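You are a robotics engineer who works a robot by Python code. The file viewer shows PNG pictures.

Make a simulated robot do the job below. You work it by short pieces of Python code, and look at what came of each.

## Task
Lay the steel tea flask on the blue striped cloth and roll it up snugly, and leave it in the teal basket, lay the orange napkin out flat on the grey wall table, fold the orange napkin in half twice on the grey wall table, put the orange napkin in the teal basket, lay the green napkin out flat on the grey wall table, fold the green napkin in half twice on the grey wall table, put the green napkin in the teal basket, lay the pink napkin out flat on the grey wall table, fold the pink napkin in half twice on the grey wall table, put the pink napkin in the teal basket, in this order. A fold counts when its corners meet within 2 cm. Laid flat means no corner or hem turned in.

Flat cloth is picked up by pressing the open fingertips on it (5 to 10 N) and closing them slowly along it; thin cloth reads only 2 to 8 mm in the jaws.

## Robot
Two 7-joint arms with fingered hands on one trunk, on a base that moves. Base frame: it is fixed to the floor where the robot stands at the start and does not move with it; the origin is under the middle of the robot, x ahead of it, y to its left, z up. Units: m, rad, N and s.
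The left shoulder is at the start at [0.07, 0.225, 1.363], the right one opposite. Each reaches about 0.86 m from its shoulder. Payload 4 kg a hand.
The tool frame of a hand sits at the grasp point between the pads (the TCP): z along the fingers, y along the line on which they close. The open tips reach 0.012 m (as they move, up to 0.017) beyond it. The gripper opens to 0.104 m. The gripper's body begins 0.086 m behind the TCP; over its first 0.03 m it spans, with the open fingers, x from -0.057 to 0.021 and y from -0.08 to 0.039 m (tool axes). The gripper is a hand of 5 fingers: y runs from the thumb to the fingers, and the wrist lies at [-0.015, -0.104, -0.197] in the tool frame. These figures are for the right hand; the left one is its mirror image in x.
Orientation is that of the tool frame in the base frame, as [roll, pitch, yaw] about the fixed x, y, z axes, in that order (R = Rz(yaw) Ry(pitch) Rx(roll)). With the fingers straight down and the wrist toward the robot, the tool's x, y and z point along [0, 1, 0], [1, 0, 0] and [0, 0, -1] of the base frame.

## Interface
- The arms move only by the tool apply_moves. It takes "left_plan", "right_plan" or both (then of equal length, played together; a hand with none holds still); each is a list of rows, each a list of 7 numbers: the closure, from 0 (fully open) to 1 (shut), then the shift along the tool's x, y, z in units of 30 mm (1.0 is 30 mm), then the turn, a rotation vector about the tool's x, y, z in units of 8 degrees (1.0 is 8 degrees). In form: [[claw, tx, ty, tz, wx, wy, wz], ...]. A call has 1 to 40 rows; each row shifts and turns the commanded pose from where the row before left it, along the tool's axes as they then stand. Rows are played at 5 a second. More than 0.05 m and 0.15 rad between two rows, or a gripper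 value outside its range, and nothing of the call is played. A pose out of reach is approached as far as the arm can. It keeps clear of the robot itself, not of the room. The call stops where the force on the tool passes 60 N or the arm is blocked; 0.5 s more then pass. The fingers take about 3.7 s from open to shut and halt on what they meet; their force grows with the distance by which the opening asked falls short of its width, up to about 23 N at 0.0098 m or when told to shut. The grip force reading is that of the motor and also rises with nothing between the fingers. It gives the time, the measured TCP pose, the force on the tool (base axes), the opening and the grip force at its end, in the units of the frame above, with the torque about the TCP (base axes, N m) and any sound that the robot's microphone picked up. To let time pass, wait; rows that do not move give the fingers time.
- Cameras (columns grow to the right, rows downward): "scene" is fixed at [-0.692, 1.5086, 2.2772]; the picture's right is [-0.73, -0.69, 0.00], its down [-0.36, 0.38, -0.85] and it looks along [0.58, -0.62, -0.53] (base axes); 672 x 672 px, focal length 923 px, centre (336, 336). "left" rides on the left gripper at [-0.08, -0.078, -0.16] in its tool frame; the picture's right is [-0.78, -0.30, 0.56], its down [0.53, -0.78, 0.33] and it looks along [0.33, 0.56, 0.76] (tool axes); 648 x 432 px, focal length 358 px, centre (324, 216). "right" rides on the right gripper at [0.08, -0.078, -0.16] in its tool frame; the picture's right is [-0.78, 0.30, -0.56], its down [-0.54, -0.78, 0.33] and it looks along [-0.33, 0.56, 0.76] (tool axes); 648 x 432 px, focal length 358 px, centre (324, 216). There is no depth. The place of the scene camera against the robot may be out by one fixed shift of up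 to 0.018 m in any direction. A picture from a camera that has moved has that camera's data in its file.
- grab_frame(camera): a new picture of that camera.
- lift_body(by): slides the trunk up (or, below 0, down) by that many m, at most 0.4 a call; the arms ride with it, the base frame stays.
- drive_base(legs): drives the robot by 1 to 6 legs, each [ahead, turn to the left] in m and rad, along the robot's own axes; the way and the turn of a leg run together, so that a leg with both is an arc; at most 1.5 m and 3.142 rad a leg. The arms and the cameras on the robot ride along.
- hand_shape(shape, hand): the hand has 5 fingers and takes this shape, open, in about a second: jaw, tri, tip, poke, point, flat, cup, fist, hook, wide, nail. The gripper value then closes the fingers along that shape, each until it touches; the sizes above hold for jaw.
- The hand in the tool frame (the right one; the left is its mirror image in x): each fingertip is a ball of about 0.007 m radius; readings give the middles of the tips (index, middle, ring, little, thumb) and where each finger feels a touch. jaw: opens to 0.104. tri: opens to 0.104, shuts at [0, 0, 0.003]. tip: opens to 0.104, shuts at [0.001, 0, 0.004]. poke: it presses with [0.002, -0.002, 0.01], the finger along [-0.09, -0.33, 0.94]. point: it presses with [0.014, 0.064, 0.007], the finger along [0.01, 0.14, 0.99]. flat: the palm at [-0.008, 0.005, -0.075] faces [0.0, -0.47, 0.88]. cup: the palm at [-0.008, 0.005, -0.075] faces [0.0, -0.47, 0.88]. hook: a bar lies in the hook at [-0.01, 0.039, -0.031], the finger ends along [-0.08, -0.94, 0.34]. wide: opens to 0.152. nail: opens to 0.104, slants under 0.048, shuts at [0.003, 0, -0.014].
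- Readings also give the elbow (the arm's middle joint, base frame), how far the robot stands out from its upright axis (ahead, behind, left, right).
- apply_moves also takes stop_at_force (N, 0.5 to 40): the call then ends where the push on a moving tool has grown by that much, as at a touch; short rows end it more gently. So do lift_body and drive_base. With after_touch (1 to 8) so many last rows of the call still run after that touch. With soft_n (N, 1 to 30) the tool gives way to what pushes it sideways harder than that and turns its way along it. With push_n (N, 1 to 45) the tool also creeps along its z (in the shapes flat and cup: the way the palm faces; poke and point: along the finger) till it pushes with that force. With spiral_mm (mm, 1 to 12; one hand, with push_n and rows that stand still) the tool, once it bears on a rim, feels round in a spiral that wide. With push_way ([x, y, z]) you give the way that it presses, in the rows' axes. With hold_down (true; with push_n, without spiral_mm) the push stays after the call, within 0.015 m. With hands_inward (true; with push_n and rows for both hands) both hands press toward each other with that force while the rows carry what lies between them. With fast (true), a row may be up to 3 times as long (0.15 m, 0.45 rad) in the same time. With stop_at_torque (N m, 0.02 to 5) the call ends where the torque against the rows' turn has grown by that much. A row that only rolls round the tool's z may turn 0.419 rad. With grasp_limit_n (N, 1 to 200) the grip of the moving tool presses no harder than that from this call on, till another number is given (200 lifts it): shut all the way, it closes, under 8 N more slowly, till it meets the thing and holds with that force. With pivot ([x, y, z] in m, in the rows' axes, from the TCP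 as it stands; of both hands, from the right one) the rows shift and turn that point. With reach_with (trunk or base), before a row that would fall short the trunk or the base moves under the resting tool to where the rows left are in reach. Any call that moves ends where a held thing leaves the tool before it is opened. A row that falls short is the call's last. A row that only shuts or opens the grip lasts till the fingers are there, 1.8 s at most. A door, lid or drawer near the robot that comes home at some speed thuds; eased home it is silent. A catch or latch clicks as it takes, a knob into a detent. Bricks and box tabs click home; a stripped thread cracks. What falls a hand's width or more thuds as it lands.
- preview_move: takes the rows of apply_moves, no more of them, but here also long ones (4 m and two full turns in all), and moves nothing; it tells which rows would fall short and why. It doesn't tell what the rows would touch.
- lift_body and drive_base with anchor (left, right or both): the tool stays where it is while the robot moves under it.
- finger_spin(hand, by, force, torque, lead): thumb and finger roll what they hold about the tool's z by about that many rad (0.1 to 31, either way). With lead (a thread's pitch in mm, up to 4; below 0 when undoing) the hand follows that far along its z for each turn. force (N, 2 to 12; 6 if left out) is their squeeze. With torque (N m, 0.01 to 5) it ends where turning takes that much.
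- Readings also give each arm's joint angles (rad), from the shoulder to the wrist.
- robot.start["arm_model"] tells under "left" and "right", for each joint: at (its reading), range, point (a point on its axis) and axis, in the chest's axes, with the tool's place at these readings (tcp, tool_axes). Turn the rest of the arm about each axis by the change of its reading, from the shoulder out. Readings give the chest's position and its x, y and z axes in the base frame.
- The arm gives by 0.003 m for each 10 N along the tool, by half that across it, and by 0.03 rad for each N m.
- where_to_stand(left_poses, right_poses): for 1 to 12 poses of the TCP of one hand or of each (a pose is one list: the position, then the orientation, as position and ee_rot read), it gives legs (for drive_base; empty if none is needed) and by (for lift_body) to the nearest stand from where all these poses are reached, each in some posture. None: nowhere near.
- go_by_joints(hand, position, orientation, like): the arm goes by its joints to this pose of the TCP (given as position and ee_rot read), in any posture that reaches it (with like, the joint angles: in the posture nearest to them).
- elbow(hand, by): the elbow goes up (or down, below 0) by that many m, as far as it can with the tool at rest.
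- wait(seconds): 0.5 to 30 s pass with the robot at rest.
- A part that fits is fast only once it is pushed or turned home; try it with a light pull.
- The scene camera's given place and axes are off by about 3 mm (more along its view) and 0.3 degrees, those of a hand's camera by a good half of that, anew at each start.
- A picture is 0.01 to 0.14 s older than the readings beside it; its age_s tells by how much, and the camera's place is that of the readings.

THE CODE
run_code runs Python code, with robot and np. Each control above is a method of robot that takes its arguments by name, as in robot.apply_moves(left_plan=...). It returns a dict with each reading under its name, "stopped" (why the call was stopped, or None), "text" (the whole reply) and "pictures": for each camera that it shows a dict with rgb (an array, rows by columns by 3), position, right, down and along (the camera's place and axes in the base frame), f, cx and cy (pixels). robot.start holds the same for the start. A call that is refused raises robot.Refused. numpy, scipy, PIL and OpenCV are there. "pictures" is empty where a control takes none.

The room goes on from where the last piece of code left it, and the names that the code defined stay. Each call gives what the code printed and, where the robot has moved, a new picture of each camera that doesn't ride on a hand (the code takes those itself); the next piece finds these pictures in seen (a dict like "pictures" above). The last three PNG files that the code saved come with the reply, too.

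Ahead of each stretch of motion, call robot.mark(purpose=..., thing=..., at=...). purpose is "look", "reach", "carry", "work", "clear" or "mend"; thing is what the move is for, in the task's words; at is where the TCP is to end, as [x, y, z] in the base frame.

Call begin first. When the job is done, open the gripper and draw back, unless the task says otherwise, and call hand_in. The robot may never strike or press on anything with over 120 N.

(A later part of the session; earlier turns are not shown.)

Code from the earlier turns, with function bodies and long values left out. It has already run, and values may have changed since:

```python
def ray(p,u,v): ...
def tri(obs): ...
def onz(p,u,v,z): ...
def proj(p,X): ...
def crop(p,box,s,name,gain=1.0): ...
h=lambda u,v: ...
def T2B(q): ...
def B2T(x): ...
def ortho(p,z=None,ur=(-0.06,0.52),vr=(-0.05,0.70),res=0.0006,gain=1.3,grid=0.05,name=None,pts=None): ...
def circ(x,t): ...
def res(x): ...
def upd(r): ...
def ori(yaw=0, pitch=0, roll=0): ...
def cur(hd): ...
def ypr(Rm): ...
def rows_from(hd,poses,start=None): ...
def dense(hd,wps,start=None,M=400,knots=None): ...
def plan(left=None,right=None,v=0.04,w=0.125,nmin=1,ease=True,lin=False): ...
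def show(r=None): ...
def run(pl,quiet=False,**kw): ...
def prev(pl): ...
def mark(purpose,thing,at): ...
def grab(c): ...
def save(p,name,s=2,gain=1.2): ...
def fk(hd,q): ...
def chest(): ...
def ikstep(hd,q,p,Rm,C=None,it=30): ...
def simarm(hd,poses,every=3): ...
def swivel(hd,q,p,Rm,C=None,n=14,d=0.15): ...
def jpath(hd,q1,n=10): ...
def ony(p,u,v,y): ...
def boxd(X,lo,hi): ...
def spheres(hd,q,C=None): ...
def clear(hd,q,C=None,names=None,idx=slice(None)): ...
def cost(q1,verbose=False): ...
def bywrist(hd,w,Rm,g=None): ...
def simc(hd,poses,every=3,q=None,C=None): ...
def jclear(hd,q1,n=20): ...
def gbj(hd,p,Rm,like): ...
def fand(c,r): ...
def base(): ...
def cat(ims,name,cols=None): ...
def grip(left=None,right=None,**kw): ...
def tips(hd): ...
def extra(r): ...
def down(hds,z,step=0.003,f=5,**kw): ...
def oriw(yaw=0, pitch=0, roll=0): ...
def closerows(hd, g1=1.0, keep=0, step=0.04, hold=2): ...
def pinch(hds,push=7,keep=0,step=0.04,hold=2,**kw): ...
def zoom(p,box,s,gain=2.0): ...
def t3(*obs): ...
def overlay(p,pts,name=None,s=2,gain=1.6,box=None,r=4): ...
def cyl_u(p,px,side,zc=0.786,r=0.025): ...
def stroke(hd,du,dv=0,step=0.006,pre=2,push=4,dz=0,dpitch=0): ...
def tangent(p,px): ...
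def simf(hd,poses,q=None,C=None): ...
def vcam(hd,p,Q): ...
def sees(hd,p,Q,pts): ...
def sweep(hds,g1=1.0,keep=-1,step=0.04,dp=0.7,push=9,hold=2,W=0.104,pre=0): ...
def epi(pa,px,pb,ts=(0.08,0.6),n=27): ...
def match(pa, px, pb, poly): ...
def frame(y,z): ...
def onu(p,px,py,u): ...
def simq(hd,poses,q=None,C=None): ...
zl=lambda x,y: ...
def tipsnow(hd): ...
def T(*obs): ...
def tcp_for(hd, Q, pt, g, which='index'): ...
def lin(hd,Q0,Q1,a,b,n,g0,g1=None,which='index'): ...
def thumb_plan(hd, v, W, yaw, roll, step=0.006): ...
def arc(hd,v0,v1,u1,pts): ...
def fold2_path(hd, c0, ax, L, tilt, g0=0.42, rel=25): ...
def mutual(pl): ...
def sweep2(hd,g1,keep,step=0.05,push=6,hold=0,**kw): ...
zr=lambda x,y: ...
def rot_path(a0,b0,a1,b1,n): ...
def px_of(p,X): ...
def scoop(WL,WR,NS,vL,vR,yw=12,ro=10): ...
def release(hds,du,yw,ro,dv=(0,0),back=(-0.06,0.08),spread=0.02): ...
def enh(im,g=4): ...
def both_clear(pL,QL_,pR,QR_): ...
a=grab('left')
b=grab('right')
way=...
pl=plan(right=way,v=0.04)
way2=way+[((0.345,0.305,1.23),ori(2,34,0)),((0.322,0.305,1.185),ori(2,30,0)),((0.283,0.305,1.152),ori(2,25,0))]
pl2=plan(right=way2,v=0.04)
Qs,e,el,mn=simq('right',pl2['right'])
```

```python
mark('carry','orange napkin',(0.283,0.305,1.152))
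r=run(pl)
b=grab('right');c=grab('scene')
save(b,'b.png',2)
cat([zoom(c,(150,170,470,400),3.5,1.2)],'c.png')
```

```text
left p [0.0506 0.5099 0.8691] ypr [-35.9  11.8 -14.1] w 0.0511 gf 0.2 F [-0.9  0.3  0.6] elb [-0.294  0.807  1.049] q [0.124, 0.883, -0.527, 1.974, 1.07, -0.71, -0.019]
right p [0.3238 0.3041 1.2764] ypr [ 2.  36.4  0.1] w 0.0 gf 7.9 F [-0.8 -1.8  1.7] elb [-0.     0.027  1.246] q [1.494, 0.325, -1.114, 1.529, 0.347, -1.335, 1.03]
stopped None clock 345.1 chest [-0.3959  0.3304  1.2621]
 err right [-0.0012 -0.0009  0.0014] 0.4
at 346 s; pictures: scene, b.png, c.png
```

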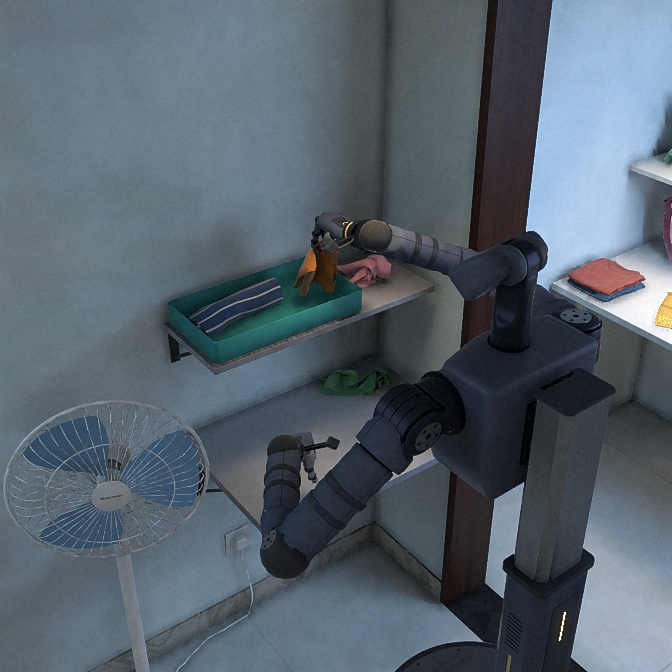

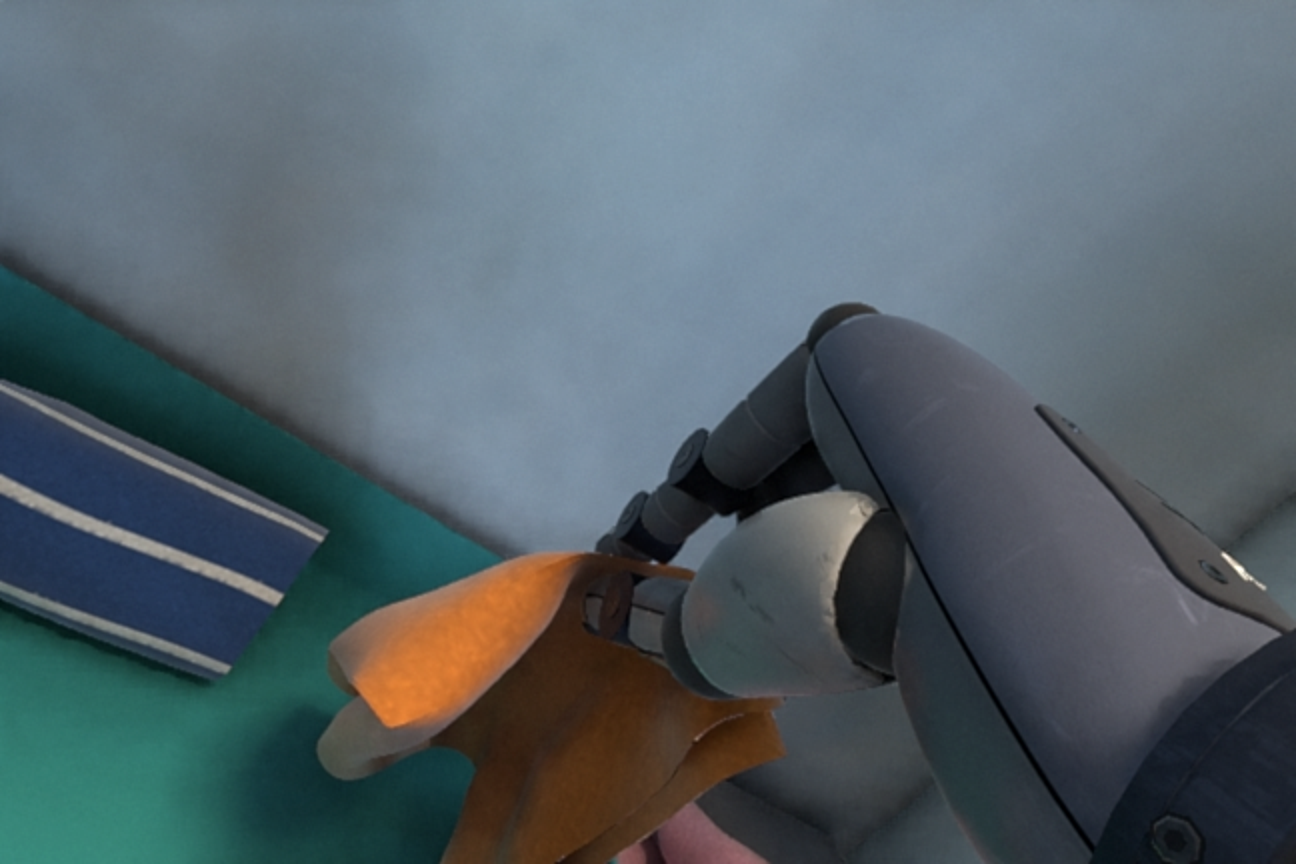

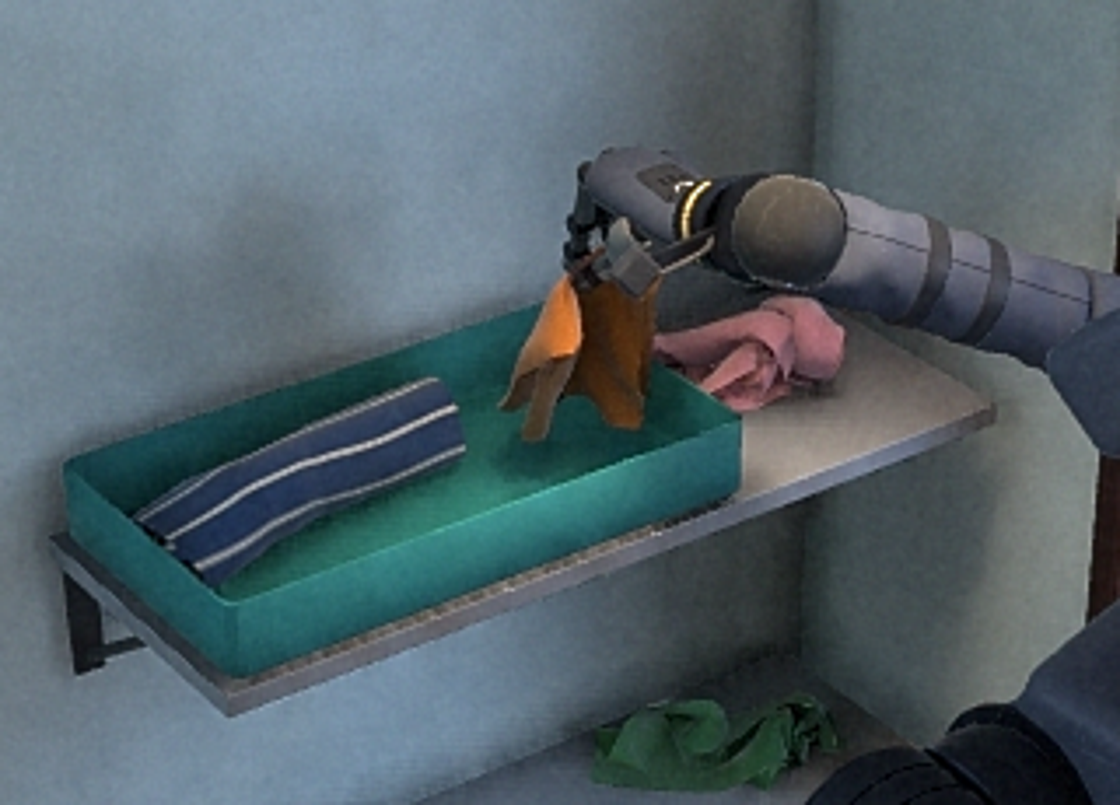

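```python
S=lambda x,y:(c,150+x/3.5,170+y/3.5)
Rr=lambda x,y:(b,x/2,y/2)
for nm,p1,p2 in [('left crease corner',Rr(392,727),S(577,352)),('left low corner (lower half)',Rr(340,775),S(535,438)),('left low corner (top half)',Rr(335,660),S(505,405)),('right crease corner',Rr(780,705),S(660,278)),('roll end top',Rr(327,533),S(437,378)),('roll end near',Rr(222,680),S(466,452))]:
    print(nm,T(p1,p2))
cat([zoom(c,(275,210,365,310),10,1.6)],'c.png')
```

```text
left crease corner (array([0.2641, 0.3466, 1.2528]), array([0.0007, 0.0007]))
left low corner (lower half) (array([0.3466, 0.325 , 1.1401]), array([0.0033, 0.0033]))
left low corner (top half) (array([0.356 , 0.3468, 1.1712]), array([0.0004, 0.0004]))
right crease corner (array([0.3109, 0.2461, 1.2649]), array([0.0041, 0.0041]))
roll end top (array([0.4061, 0.3711, 1.1774]), array([0.0017, 0.0017]))
roll end near (array([0.3648, 0.3733, 1.1359]), array([0.0027, 0.0027]))
at 346 s; pictures: c.png
```

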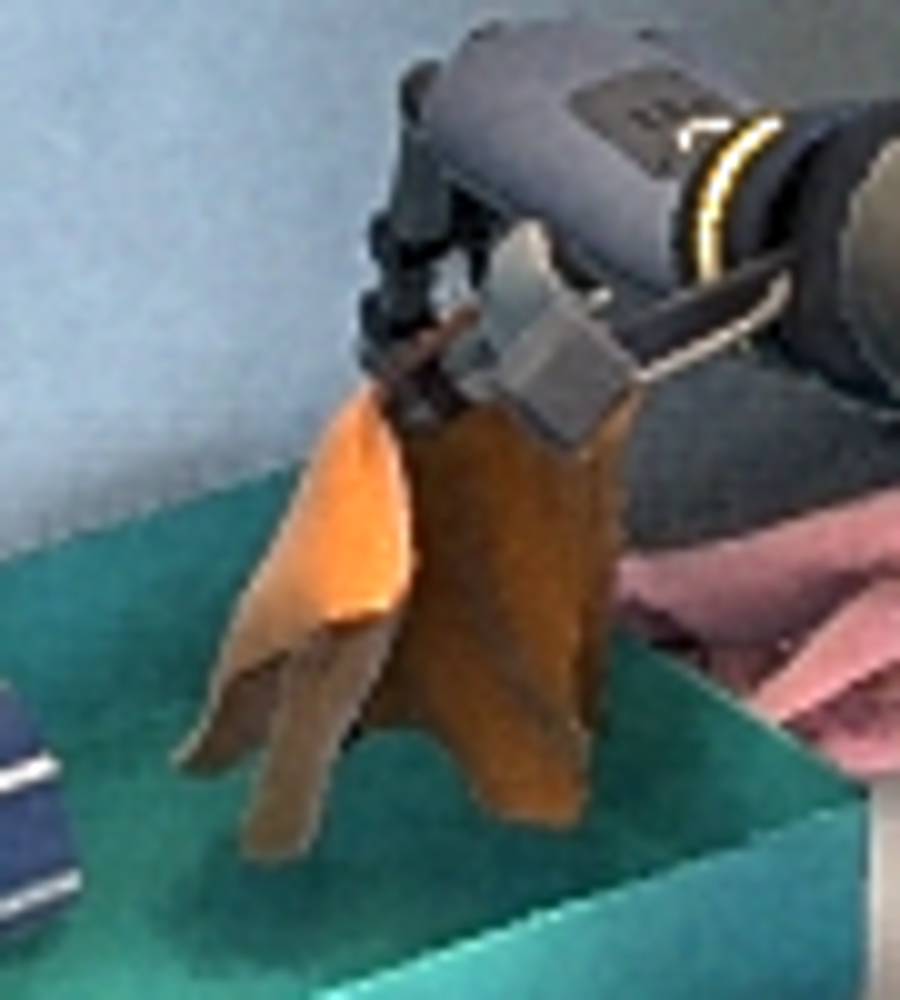

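```python
way=[((0.368,0.304,1.262),ori(2,40,0)),((0.378,0.304,1.24),ori(2,42,0)),((0.352,0.304,1.203),ori(2,42,0)),((0.318,0.304,1.178),ori(2,37,0))]
pl=plan(right=way,v=0.016)
Qs,e,el,mn=simq('right',pl['right']);print(len(Qs),e,el,mn)
r=run(pl)
b=grab('right');c=grab('scene')
save(b,'b.png',2)
cat([zoom(c,(255,215,385,325),8,1.4)],'c.png')
```

```text
12 7.778859849521904e-05 [-0.0187  0.0149  1.1894] {'wall': 0.068, 'back': 0.029, 'shelf': 0.02, 'basket': -0.012, 'table': 0.37, 'fan': 0.369}
left p [0.0505 0.5099 0.869 ] ypr [-35.9  11.8 -14.1] w 0.0511 gf 0.0 F [-0.4 -0.4 -0.3] elb [-0.294  0.807  1.048] q [0.124, 0.883, -0.527, 1.976, 1.07, -0.712, -0.019]
right p [0.3174 0.3037 1.1786] ypr [ 1.9 37.1  0. ] w 0.0 gf 7.8 F [ 2.1 -3.2  2.2] elb [-0.013  0.01   1.191] q [1.321, 0.375, -1.201, 1.621, 0.169, -1.276, 1.173]
stopped None clock 349.4 chest [-0.3959  0.3304  1.2618]
 err right [-0.0006 -0.0003  0.0006] 0.1
at 349 s; pictures: scene, b.png, c.png
```

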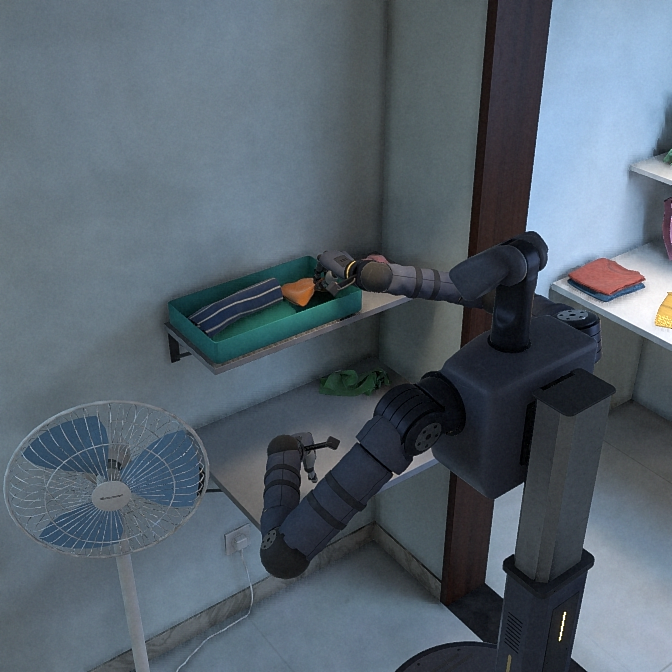

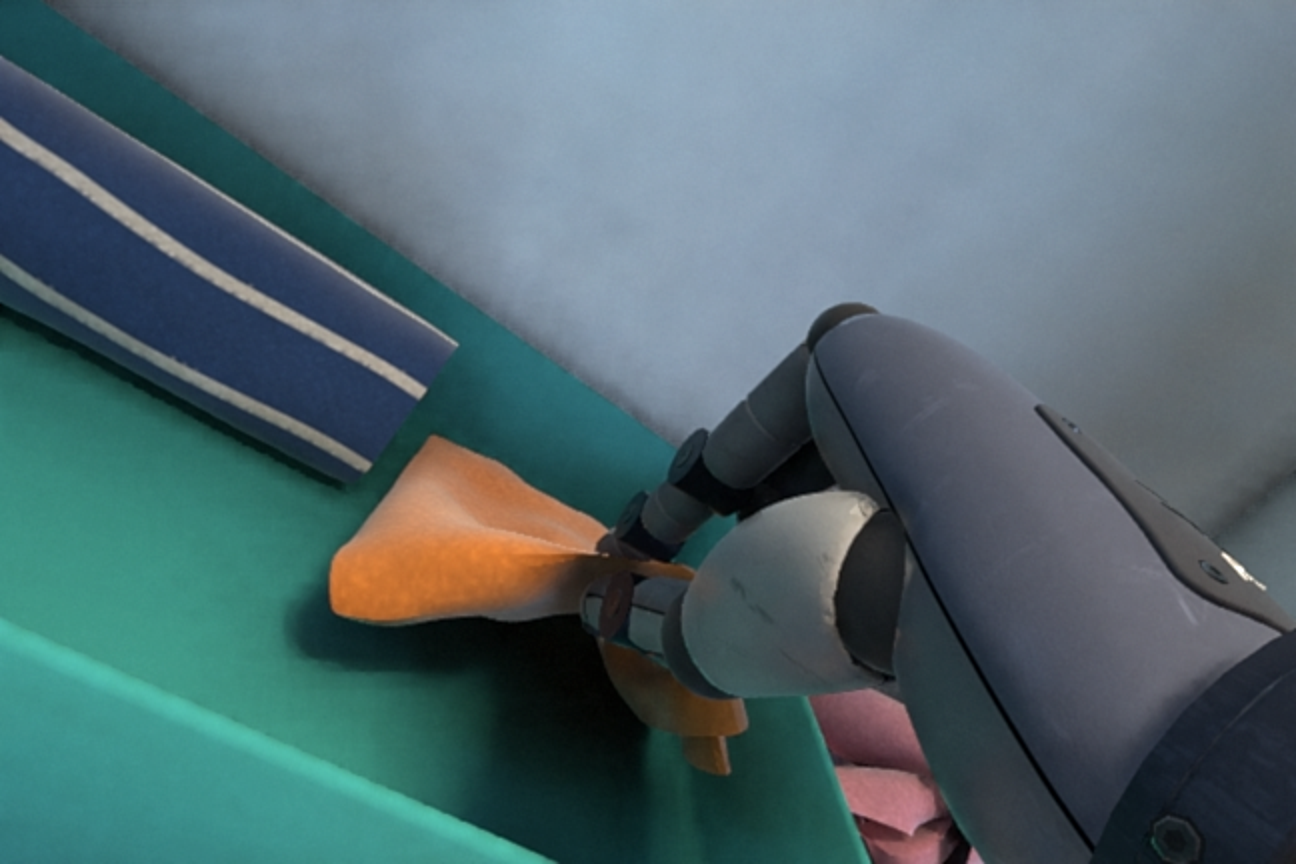

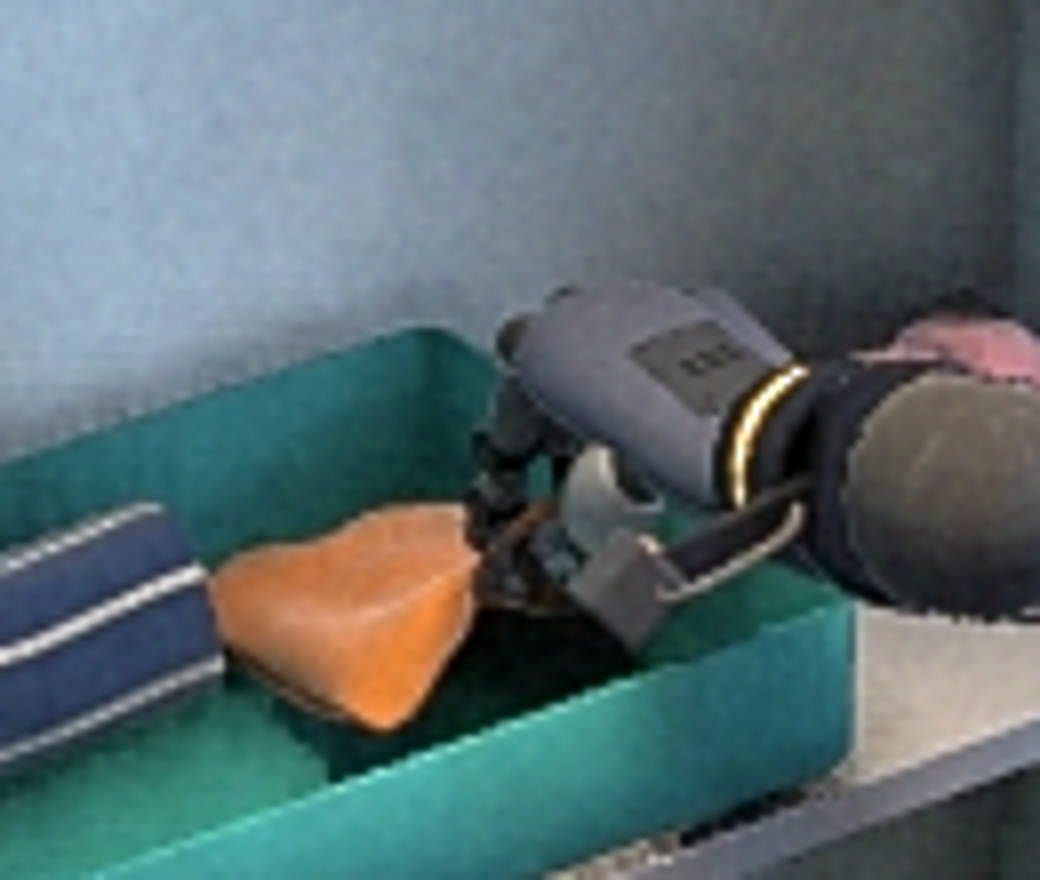

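```python
way=[((0.299,0.306,1.162),ori(1,30,0)),((0.286,0.308,1.146),ori(0,20,0))]
pl=plan(right=way,v=0.012,w=0.09)
for p,Q,g in pl['right']:
    print(p.round(3),(Q.T@(np.array([0.2335,p[1],1.169])-p)).round(3))
Qs,e,el,mn=simq('right',pl['right']);print(len(Qs),e,el,mn)
r=run(pl,stop_at_force=10)
b=grab('right');c=grab('scene')
save(b,'b.png',2)
cat([zoom(c,(255,215,385,325),8,1.4)],'c.png')
```

```text
[0.314 0.304 1.175] [ 0.002 -0.069 -0.042]
[0.306 0.305 1.169] [ 0.002 -0.061 -0.04 ]
[0.299 0.306 1.162] [ 0.001 -0.054 -0.039]
[0.293 0.307 1.155] [ 0.001 -0.047 -0.039]
[0.288 0.308 1.149] [ 0.    -0.042 -0.039]
[0.286 0.308 1.146] [ 0.    -0.041 -0.04 ]
6 0.0001485202891585211 [-0.0126  0.0292  1.1996] {'wall': 0.071, 'back': 0.089, 'shelf': 0.003, 'basket': -0.012, 'table': 0.353, 'fan': 0.36}
left p [0.0506 0.5099 0.8691] ypr [-35.9  11.8 -14.1] w 0.0511 gf 0.1 F [-0.4 -0.5  0.1] elb [-0.294  0.807  1.048] q [0.124, 0.883, -0.527, 1.976, 1.07, -0.71, -0.019]
right p [0.2855 0.3087 1.1459] ypr [ 0.3 19.9  0. ] w 0.0 gf 7.8 F [-0.7  1.9 -1.4] elb [-0.007  0.028  1.196] q [1.335, 0.321, -1.141, 1.578, 0.438, -1.461, 1.072]
stopped None clock 351.9 chest [-0.3958  0.3304  1.2618]
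 err right [-0.0005  0.0007 -0.0001] 0.3
at 352 s; pictures: scene, b.png, c.png
```

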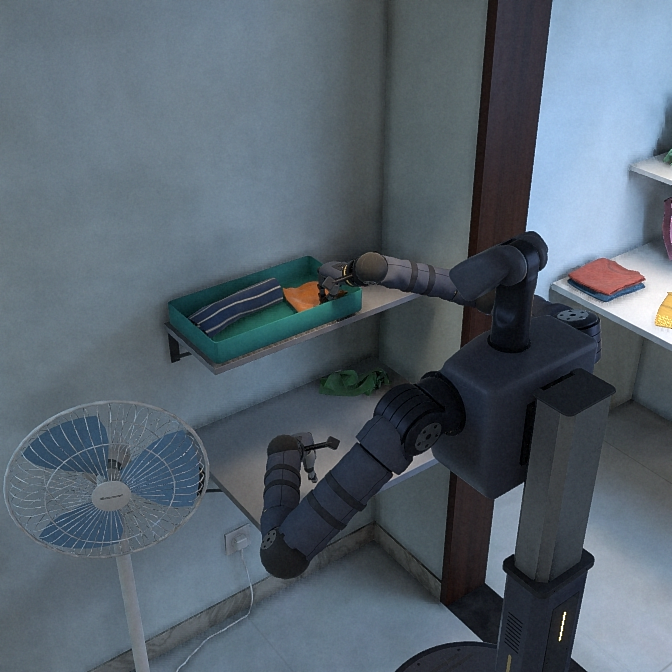

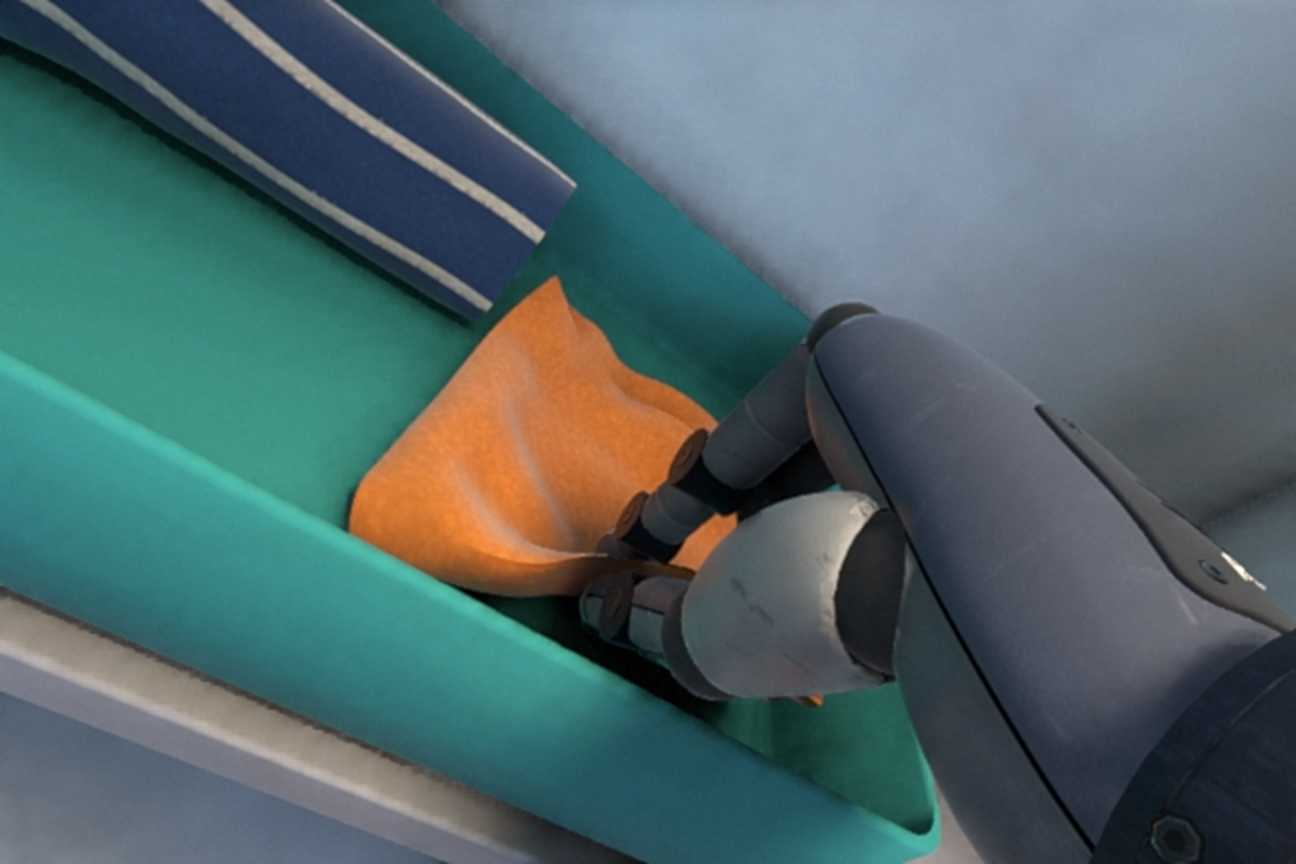

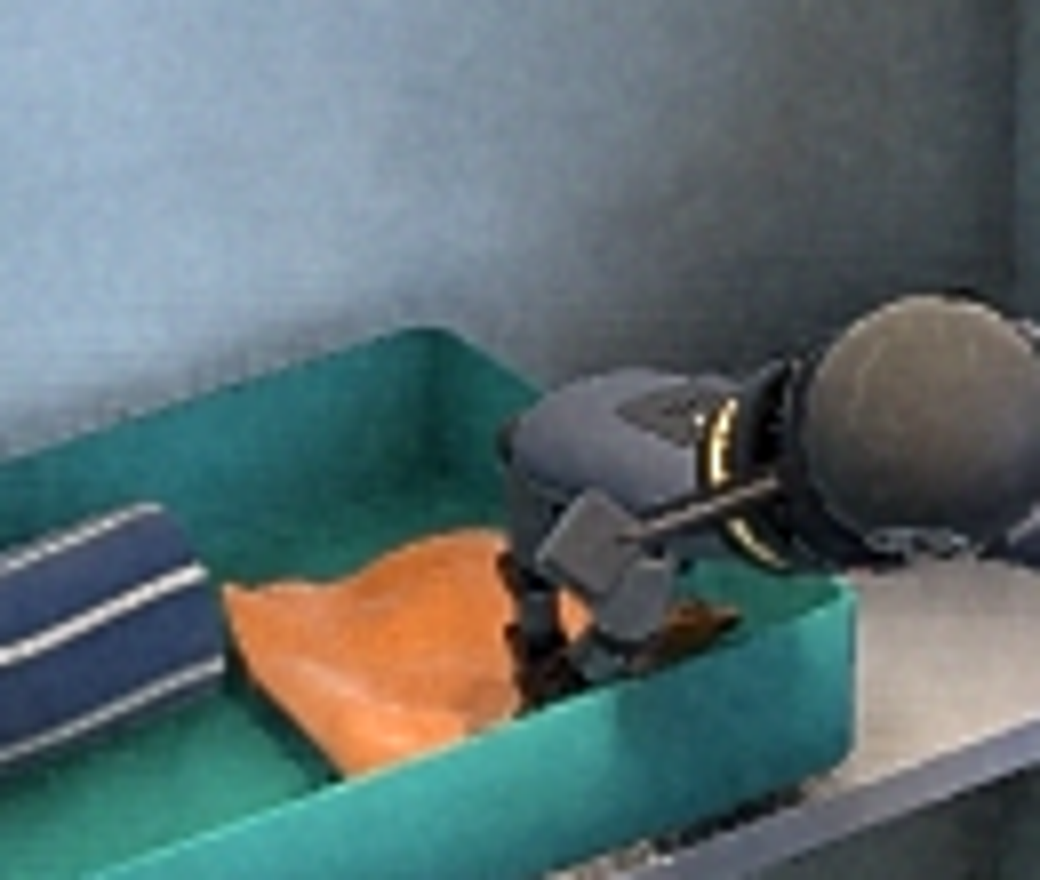

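```python
hd='right';p,Qc=cur(hd);t=tips(hd)[4];print(t)
Q1=ori(0,12,0);Q2=ori(0,8,0)
a=t+[-0.003,0,-0.003];b_=a+[-0.005,0,0.004];c_=a+[-0.009,0,0.025]
pl={hd:lin(hd,Qc,Q1,t,a,2,1,0.9,'thumb')+lin(hd,Q1,Q1,a,b_,3,0.85,0.55,'thumb')+lin(hd,Q1,Q2,b_,c_,2,0.55,0.5,'thumb')+lin(hd,Q2,ori(-8,5,0),c_,a+[-0.02,-0.005,0.11],4,0.5,0.5,'thumb')}
for p,Q,g in pl['right']:
    print(p.round(3),(Q.T@(np.array([0.2335,p[1],1.169])-p)).round(3),round(g,2))
Qs,e,el,mn=simq('right',pl['right']);print(len(Qs),e,el,mn,Qs[-1])
mark('clear','orange napkin',pl[hd][-1][0])
r=run(pl)
b=grab('right');c=grab('scene')
save(b,'b.png',2)
cat([zoom(c,(255,215,385,325),8,1.4)],'c.png')
```

```text
[0.278  0.3098 1.1393]
[0.285 0.31  1.144] [ 0.    -0.042 -0.038] 0.95
[0.286 0.31  1.142] [ 0.    -0.046 -0.037] 0.9
[0.292 0.31  1.145] [ 0.    -0.052 -0.035] 0.75
[0.296 0.31  1.148] [ 0.    -0.056 -0.034] 0.65
[0.299 0.31  1.15 ] [ 0.    -0.06  -0.032] 0.55
[0.299 0.31  1.16 ] [ 0.    -0.063 -0.02 ] 0.53
[0.298 0.31  1.169] [ 0.    -0.064 -0.009] 0.5
[0.296 0.307 1.19 ] [-0.002 -0.064  0.013] 0.5
[0.293 0.305 1.211] [-0.004 -0.064  0.035] 0.5
[0.29  0.303 1.232] [-0.006 -0.062  0.057] 0.5
[0.287 0.3   1.253] [-0.007 -0.06   0.079] 0.5
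11 8.8120403060547e-05 [0.0009 0.0864 1.2888] {'wall': 0.074, 'back': 0.092, 'shelf': 0.005, 'basket': -0.012, 'table': 0.355, 'fan': 0.36} [ 1.6181  0.1364 -1.0254  1.1435  0.7164 -1.6959  0.9123]
left p [0.0504 0.5102 0.8691] ypr [-35.9  12.  -14.1] w 0.0511 gf 0.1 F [ 0.5  0.4 -0.3] elb [-0.294  0.807  1.048] q [0.124, 0.883, -0.527, 1.976, 1.07, -0.712, -0.017]
right p [0.2864 0.3004 1.2535] ypr [-8.3  4.9  0. ] w 0.05 gf 0.0 F [-0.6  1.8 -2.9] elb [0.008 0.084 1.286] q [1.614, 0.148, -1.014, 1.187, 0.712, -1.726, 0.929]
stopped None clock 354.5 chest [-0.3961  0.3306  1.2617]
 err right [-0.0009  0.0001  0.0008] 0.3
at 354 s; pictures: scene, b.png, c.png
```

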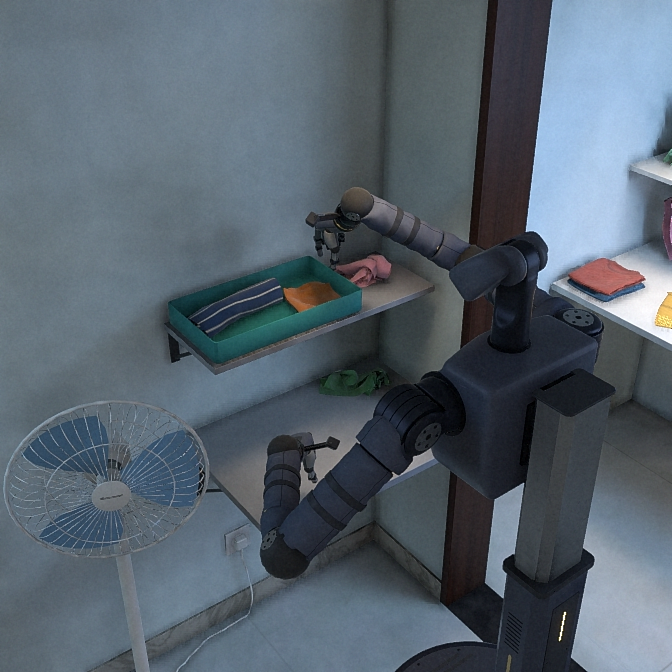

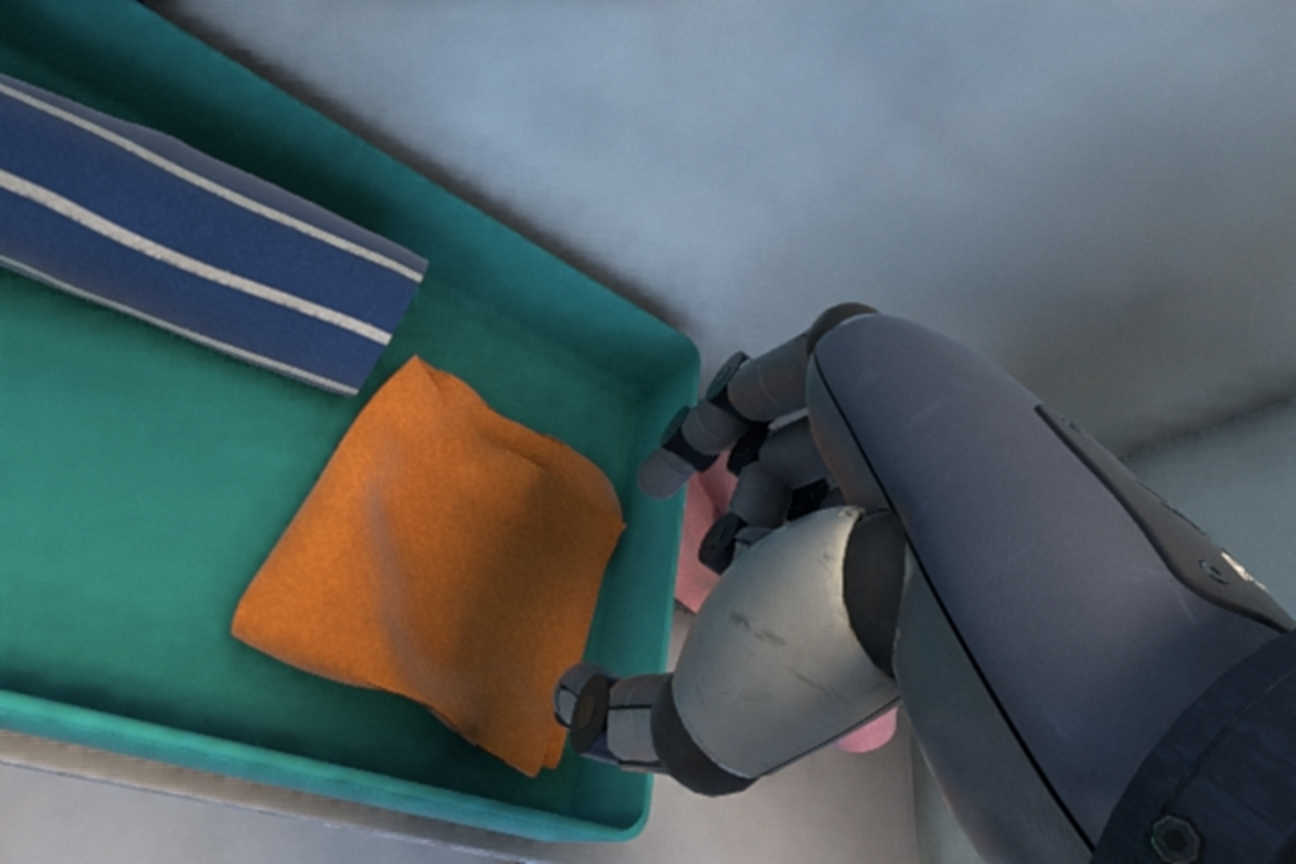

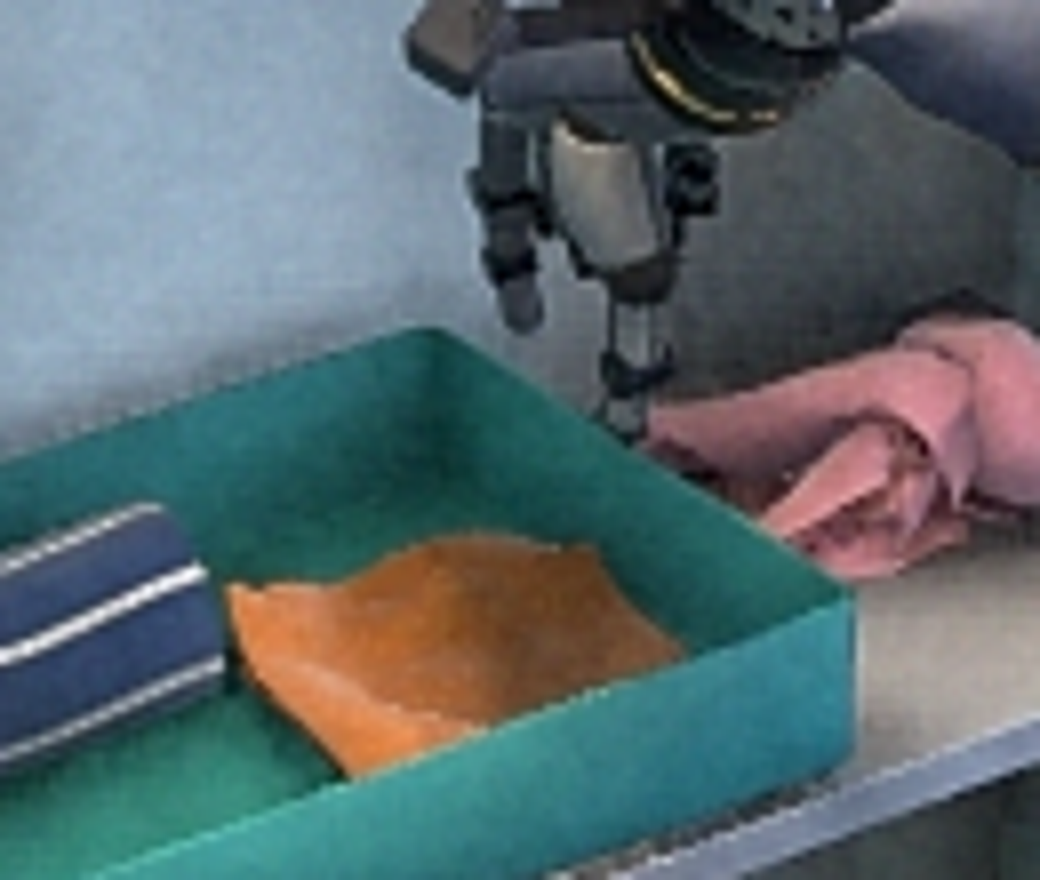

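```python
O1=b
im1=ortho(b,1.12,(0.22,0.47),(0.2,0.42),0.0003,1.8,0.02)
im2=zoom(b,(190,160,330,300),6,2.0)
cat([im1,im2],'b.png')
cat([zoom(c,(278,270,345,315),16,1.8)],'c.png')
```

```text
at 354 s; pictures: b.png, c.png
```

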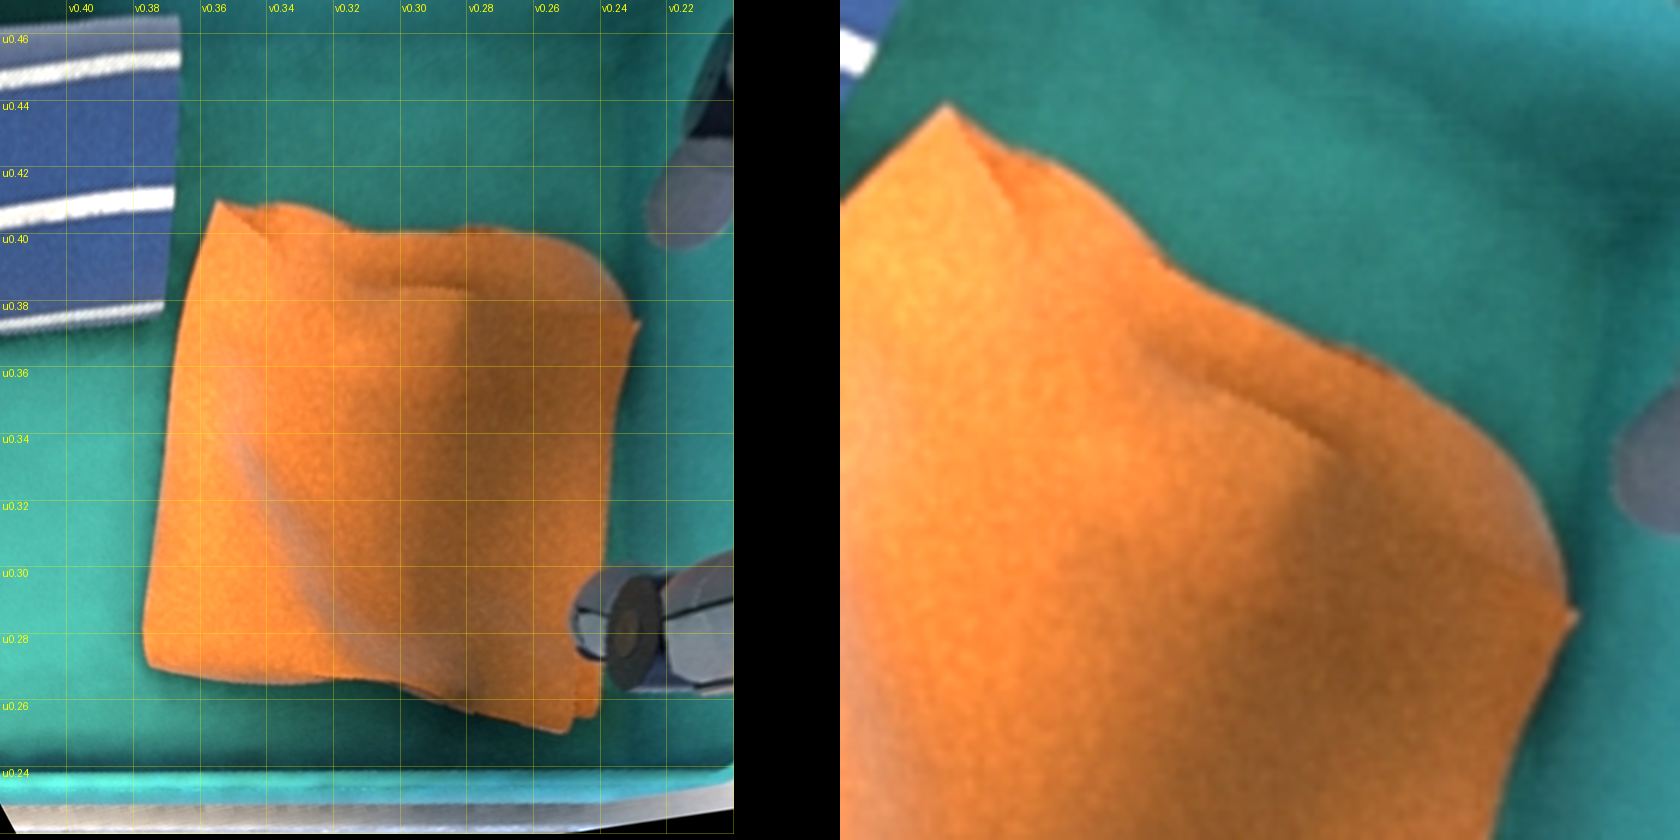

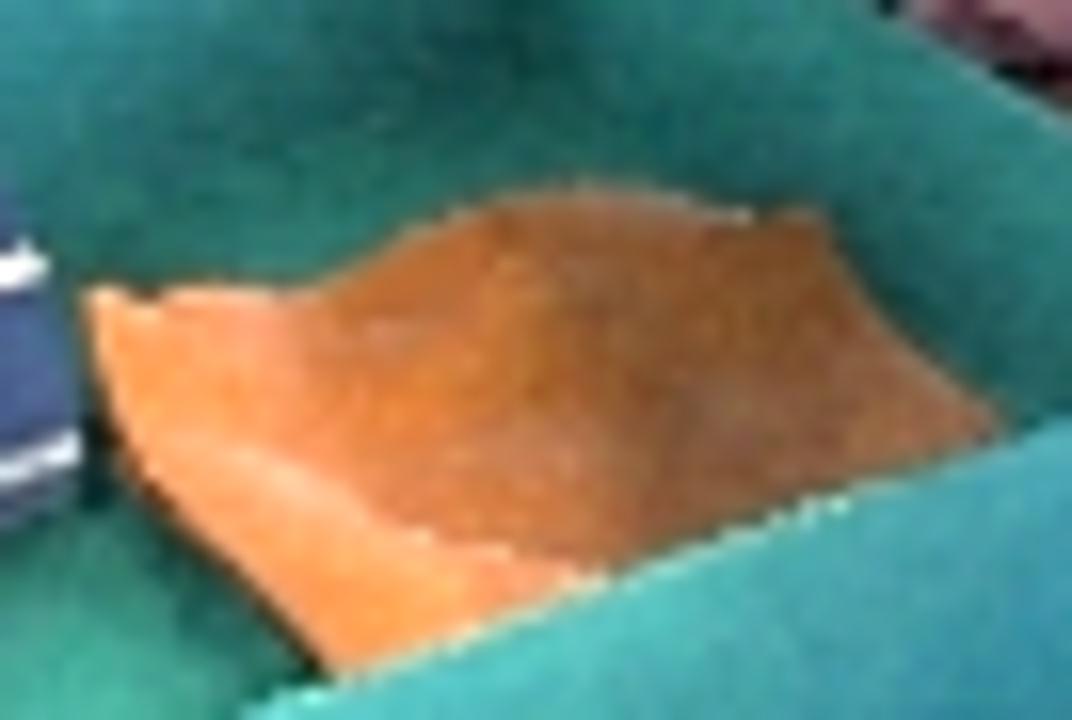

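```python
Sx=lambda x,y:(c,278+x/16,270+y/16)
Rx=lambda x,y:(b,190+(x-840)/6,160+y/6)
print('C',T(Sx(822,212),Rx(1578,615)))
print('farleft top',T(Sx(88,290),Rx(947,103)))
# silhouette of the far hem in both views: find closest ray pairs
hemR=[(1165,262),(1230,298),(1300,330),(1360,355),(1420,390),(1480,432),(1530,485),(1558,545),(1568,600)]
hemS=[(310,295),(360,262),(410,232),(470,205),(530,188),(590,181),(650,188),(700,200),(750,213)]
from scipy.interpolate import interp1d
fs=interp1d(np.arange(9),np.array(hemS),axis=0)
for q_ in hemR:
    best=min(((T(Sx(*fs(s)),Rx(*q_)),s) for s in np.linspace(0,8,81)),key=lambda z:z[0][1][0])
    print(q_,best[0][0].round(3),best[0][1][0].round(4),round(best[1],1))
print(B2T(b['position']))
```

```text
C (array([0.3602, 0.2391, 1.1418]), array([0.0016, 0.0016]))
farleft top (array([0.3855, 0.36  , 1.1555]), array([0.0004, 0.0004]))
(1165, 262) [0.386 0.32  1.142] 0.001 0.0
(1230, 298) [0.383 0.311 1.146] 0.0 1.0
(1300, 330) [0.381 0.301 1.15 ] 0.0001 2.2
(1360, 355) [0.38  0.291 1.151] 0.0002 3.1
(1420, 390) [0.38  0.28  1.151] 0.0002 4.0
(1480, 432) [0.38  0.267 1.148] 0.0002 5.2
(1530, 485) [0.378 0.254 1.142] 0.0002 6.4
(1558, 545) [0.373 0.245 1.139] 0.0001 7.8
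(1568, 600) [0.361 0.247 1.145] 0.0027 8.0
[0.2072 0.3928 1.4062]
at 354 s; pictures: none, as the robot has not moved
```

```python
pv=vcam('right',np.array([0.2855,0.3087,1.1459]),ori(0.3,19.9,0))
print(T((pv,556/2,277/2),(b,416/2,356/2)))
print('roll corner',T((pv,577/2,184/2),(b,429/2,261/2)))
print('roll corner scene',T((c,150+437/3.5,170+378/3.5),(b,429/2,261/2)))
cat([zoom(b,(100,130,360,420),4,1.6)],'b.png')
```

```text
(array([0.391 , 0.3591, 1.1463]), array([0.001, 0.001]))
roll corner (array([0.4243, 0.3712, 1.1656]), array([0.0005, 0.0005]))
roll corner scene (array([0.4107, 0.371 , 1.1783]), array([0.0019, 0.0019]))
at 354 s; pictures: b.png
```

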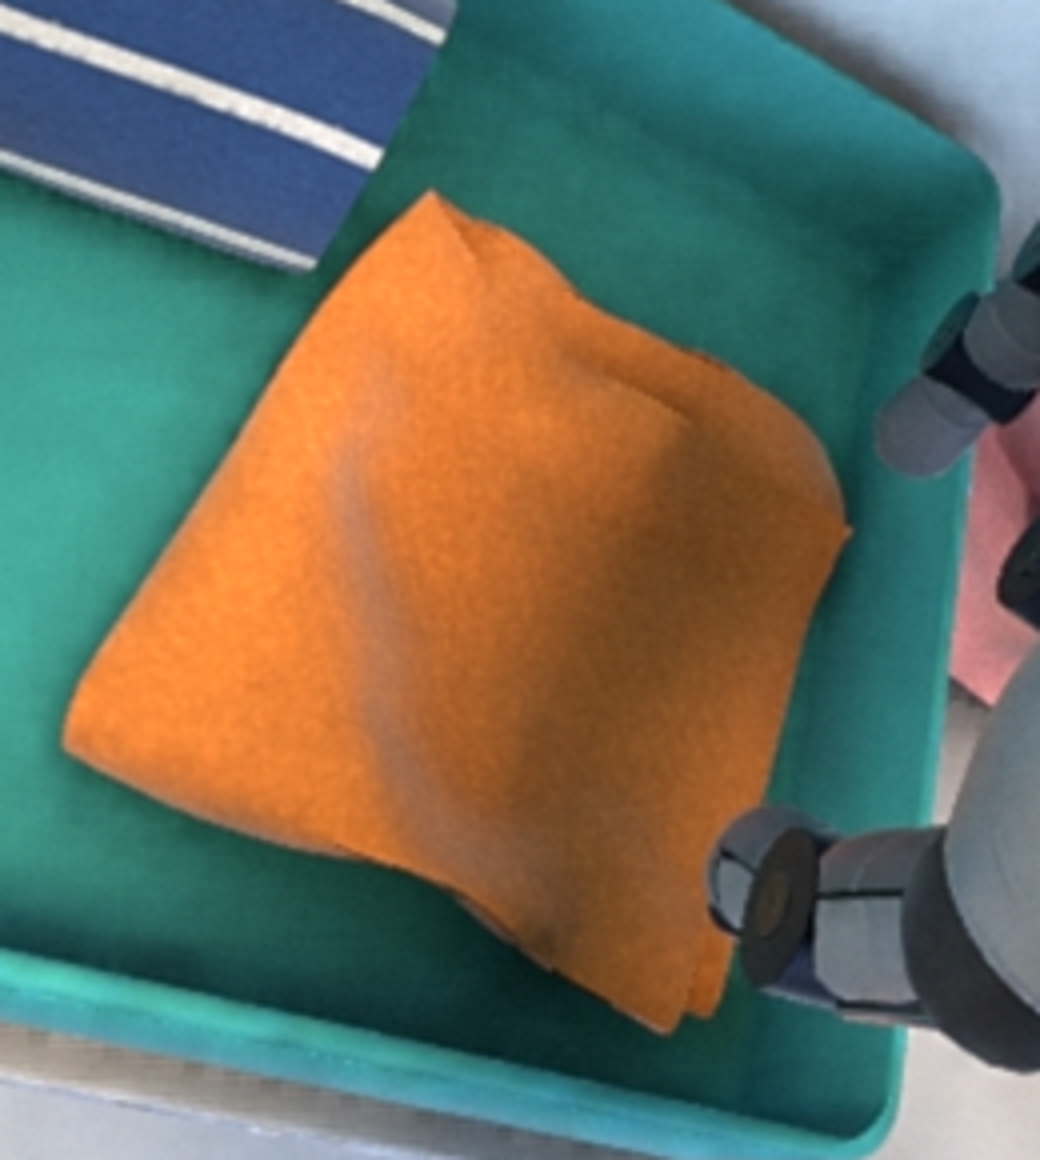

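```python
mark('mend','orange napkin',(0.286,0.338,1.127))
pl=plan(right=[((0.305,0.302,1.19),ori(-5,2,0),0.78),((0.311,0.303,1.145),ori(-4,0,0),0.9)],v=0.022)
Qs,e,el,mn=simq('right',pl['right']);print(len(Qs),e,el,mn,Qs[-1])
r=run(pl,quiet=True)
r=down('right',1.120,step=0.004,f=5);print(tips('right')[[0,4]])
b=grab('right');c=grab('scene')
cat([zoom(b,(100,100,460,400),2.8,1.5),zoom(c,(255,215,385,325),7.6,1.4)],'c.png')
```

```text
7 7.640546138073308e-05 [0.0008 0.0876 1.2355] {'wall': 0.098, 'back': 0.073, 'shelf': 0.023, 'basket': -0.017, 'table': 0.373, 'fan': 0.366} [ 1.4576  0.1345 -1.0561  1.0633  0.7117 -1.5259  0.8407]
left p [0.0501 0.51   0.8692] ypr [-35.9  12.  -14.1] w 0.0511 gf 0.0 F [ 0.8  0.2 -0.2] elb [-0.294  0.806  1.05 ] q [0.122, 0.881, -0.529, 1.97, 1.07, -0.709, -0.023]
right p [0.3117 0.3025 1.1279] ypr [-3.9  0.  -0.2] w 0.012 gf 0.1 F [0.9 0.1 1.4] elb [0.007 0.08  1.223] q [1.419, 0.157, -1.063, 1.122, 0.691, -1.524, 0.869]
stopped stopped in row 7 (right hand): the force on the tool changed by as much as was asked; the commanded pose now lies on the row's line, as far along as the tool got clock 358.4 chest [-0.3963  0.3305  1.2636]
 err right [ 0.     -0.0001  0.0079] 0.0
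[[0.3243 0.3031 1.123 ]
 [0.2985 0.3035 1.1255]]
at 358 s; pictures: scene
```

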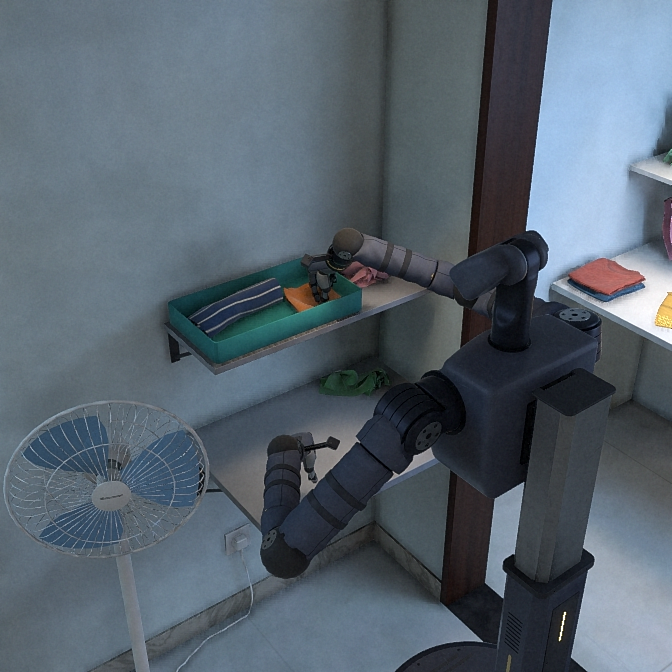

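```python
cat([zoom(b,(100,100,460,400),2.5,1.5),zoom(c,(255,215,385,325),6.8,1.4)],'c.png')
```

```text
at 358 s; pictures: c.png
```

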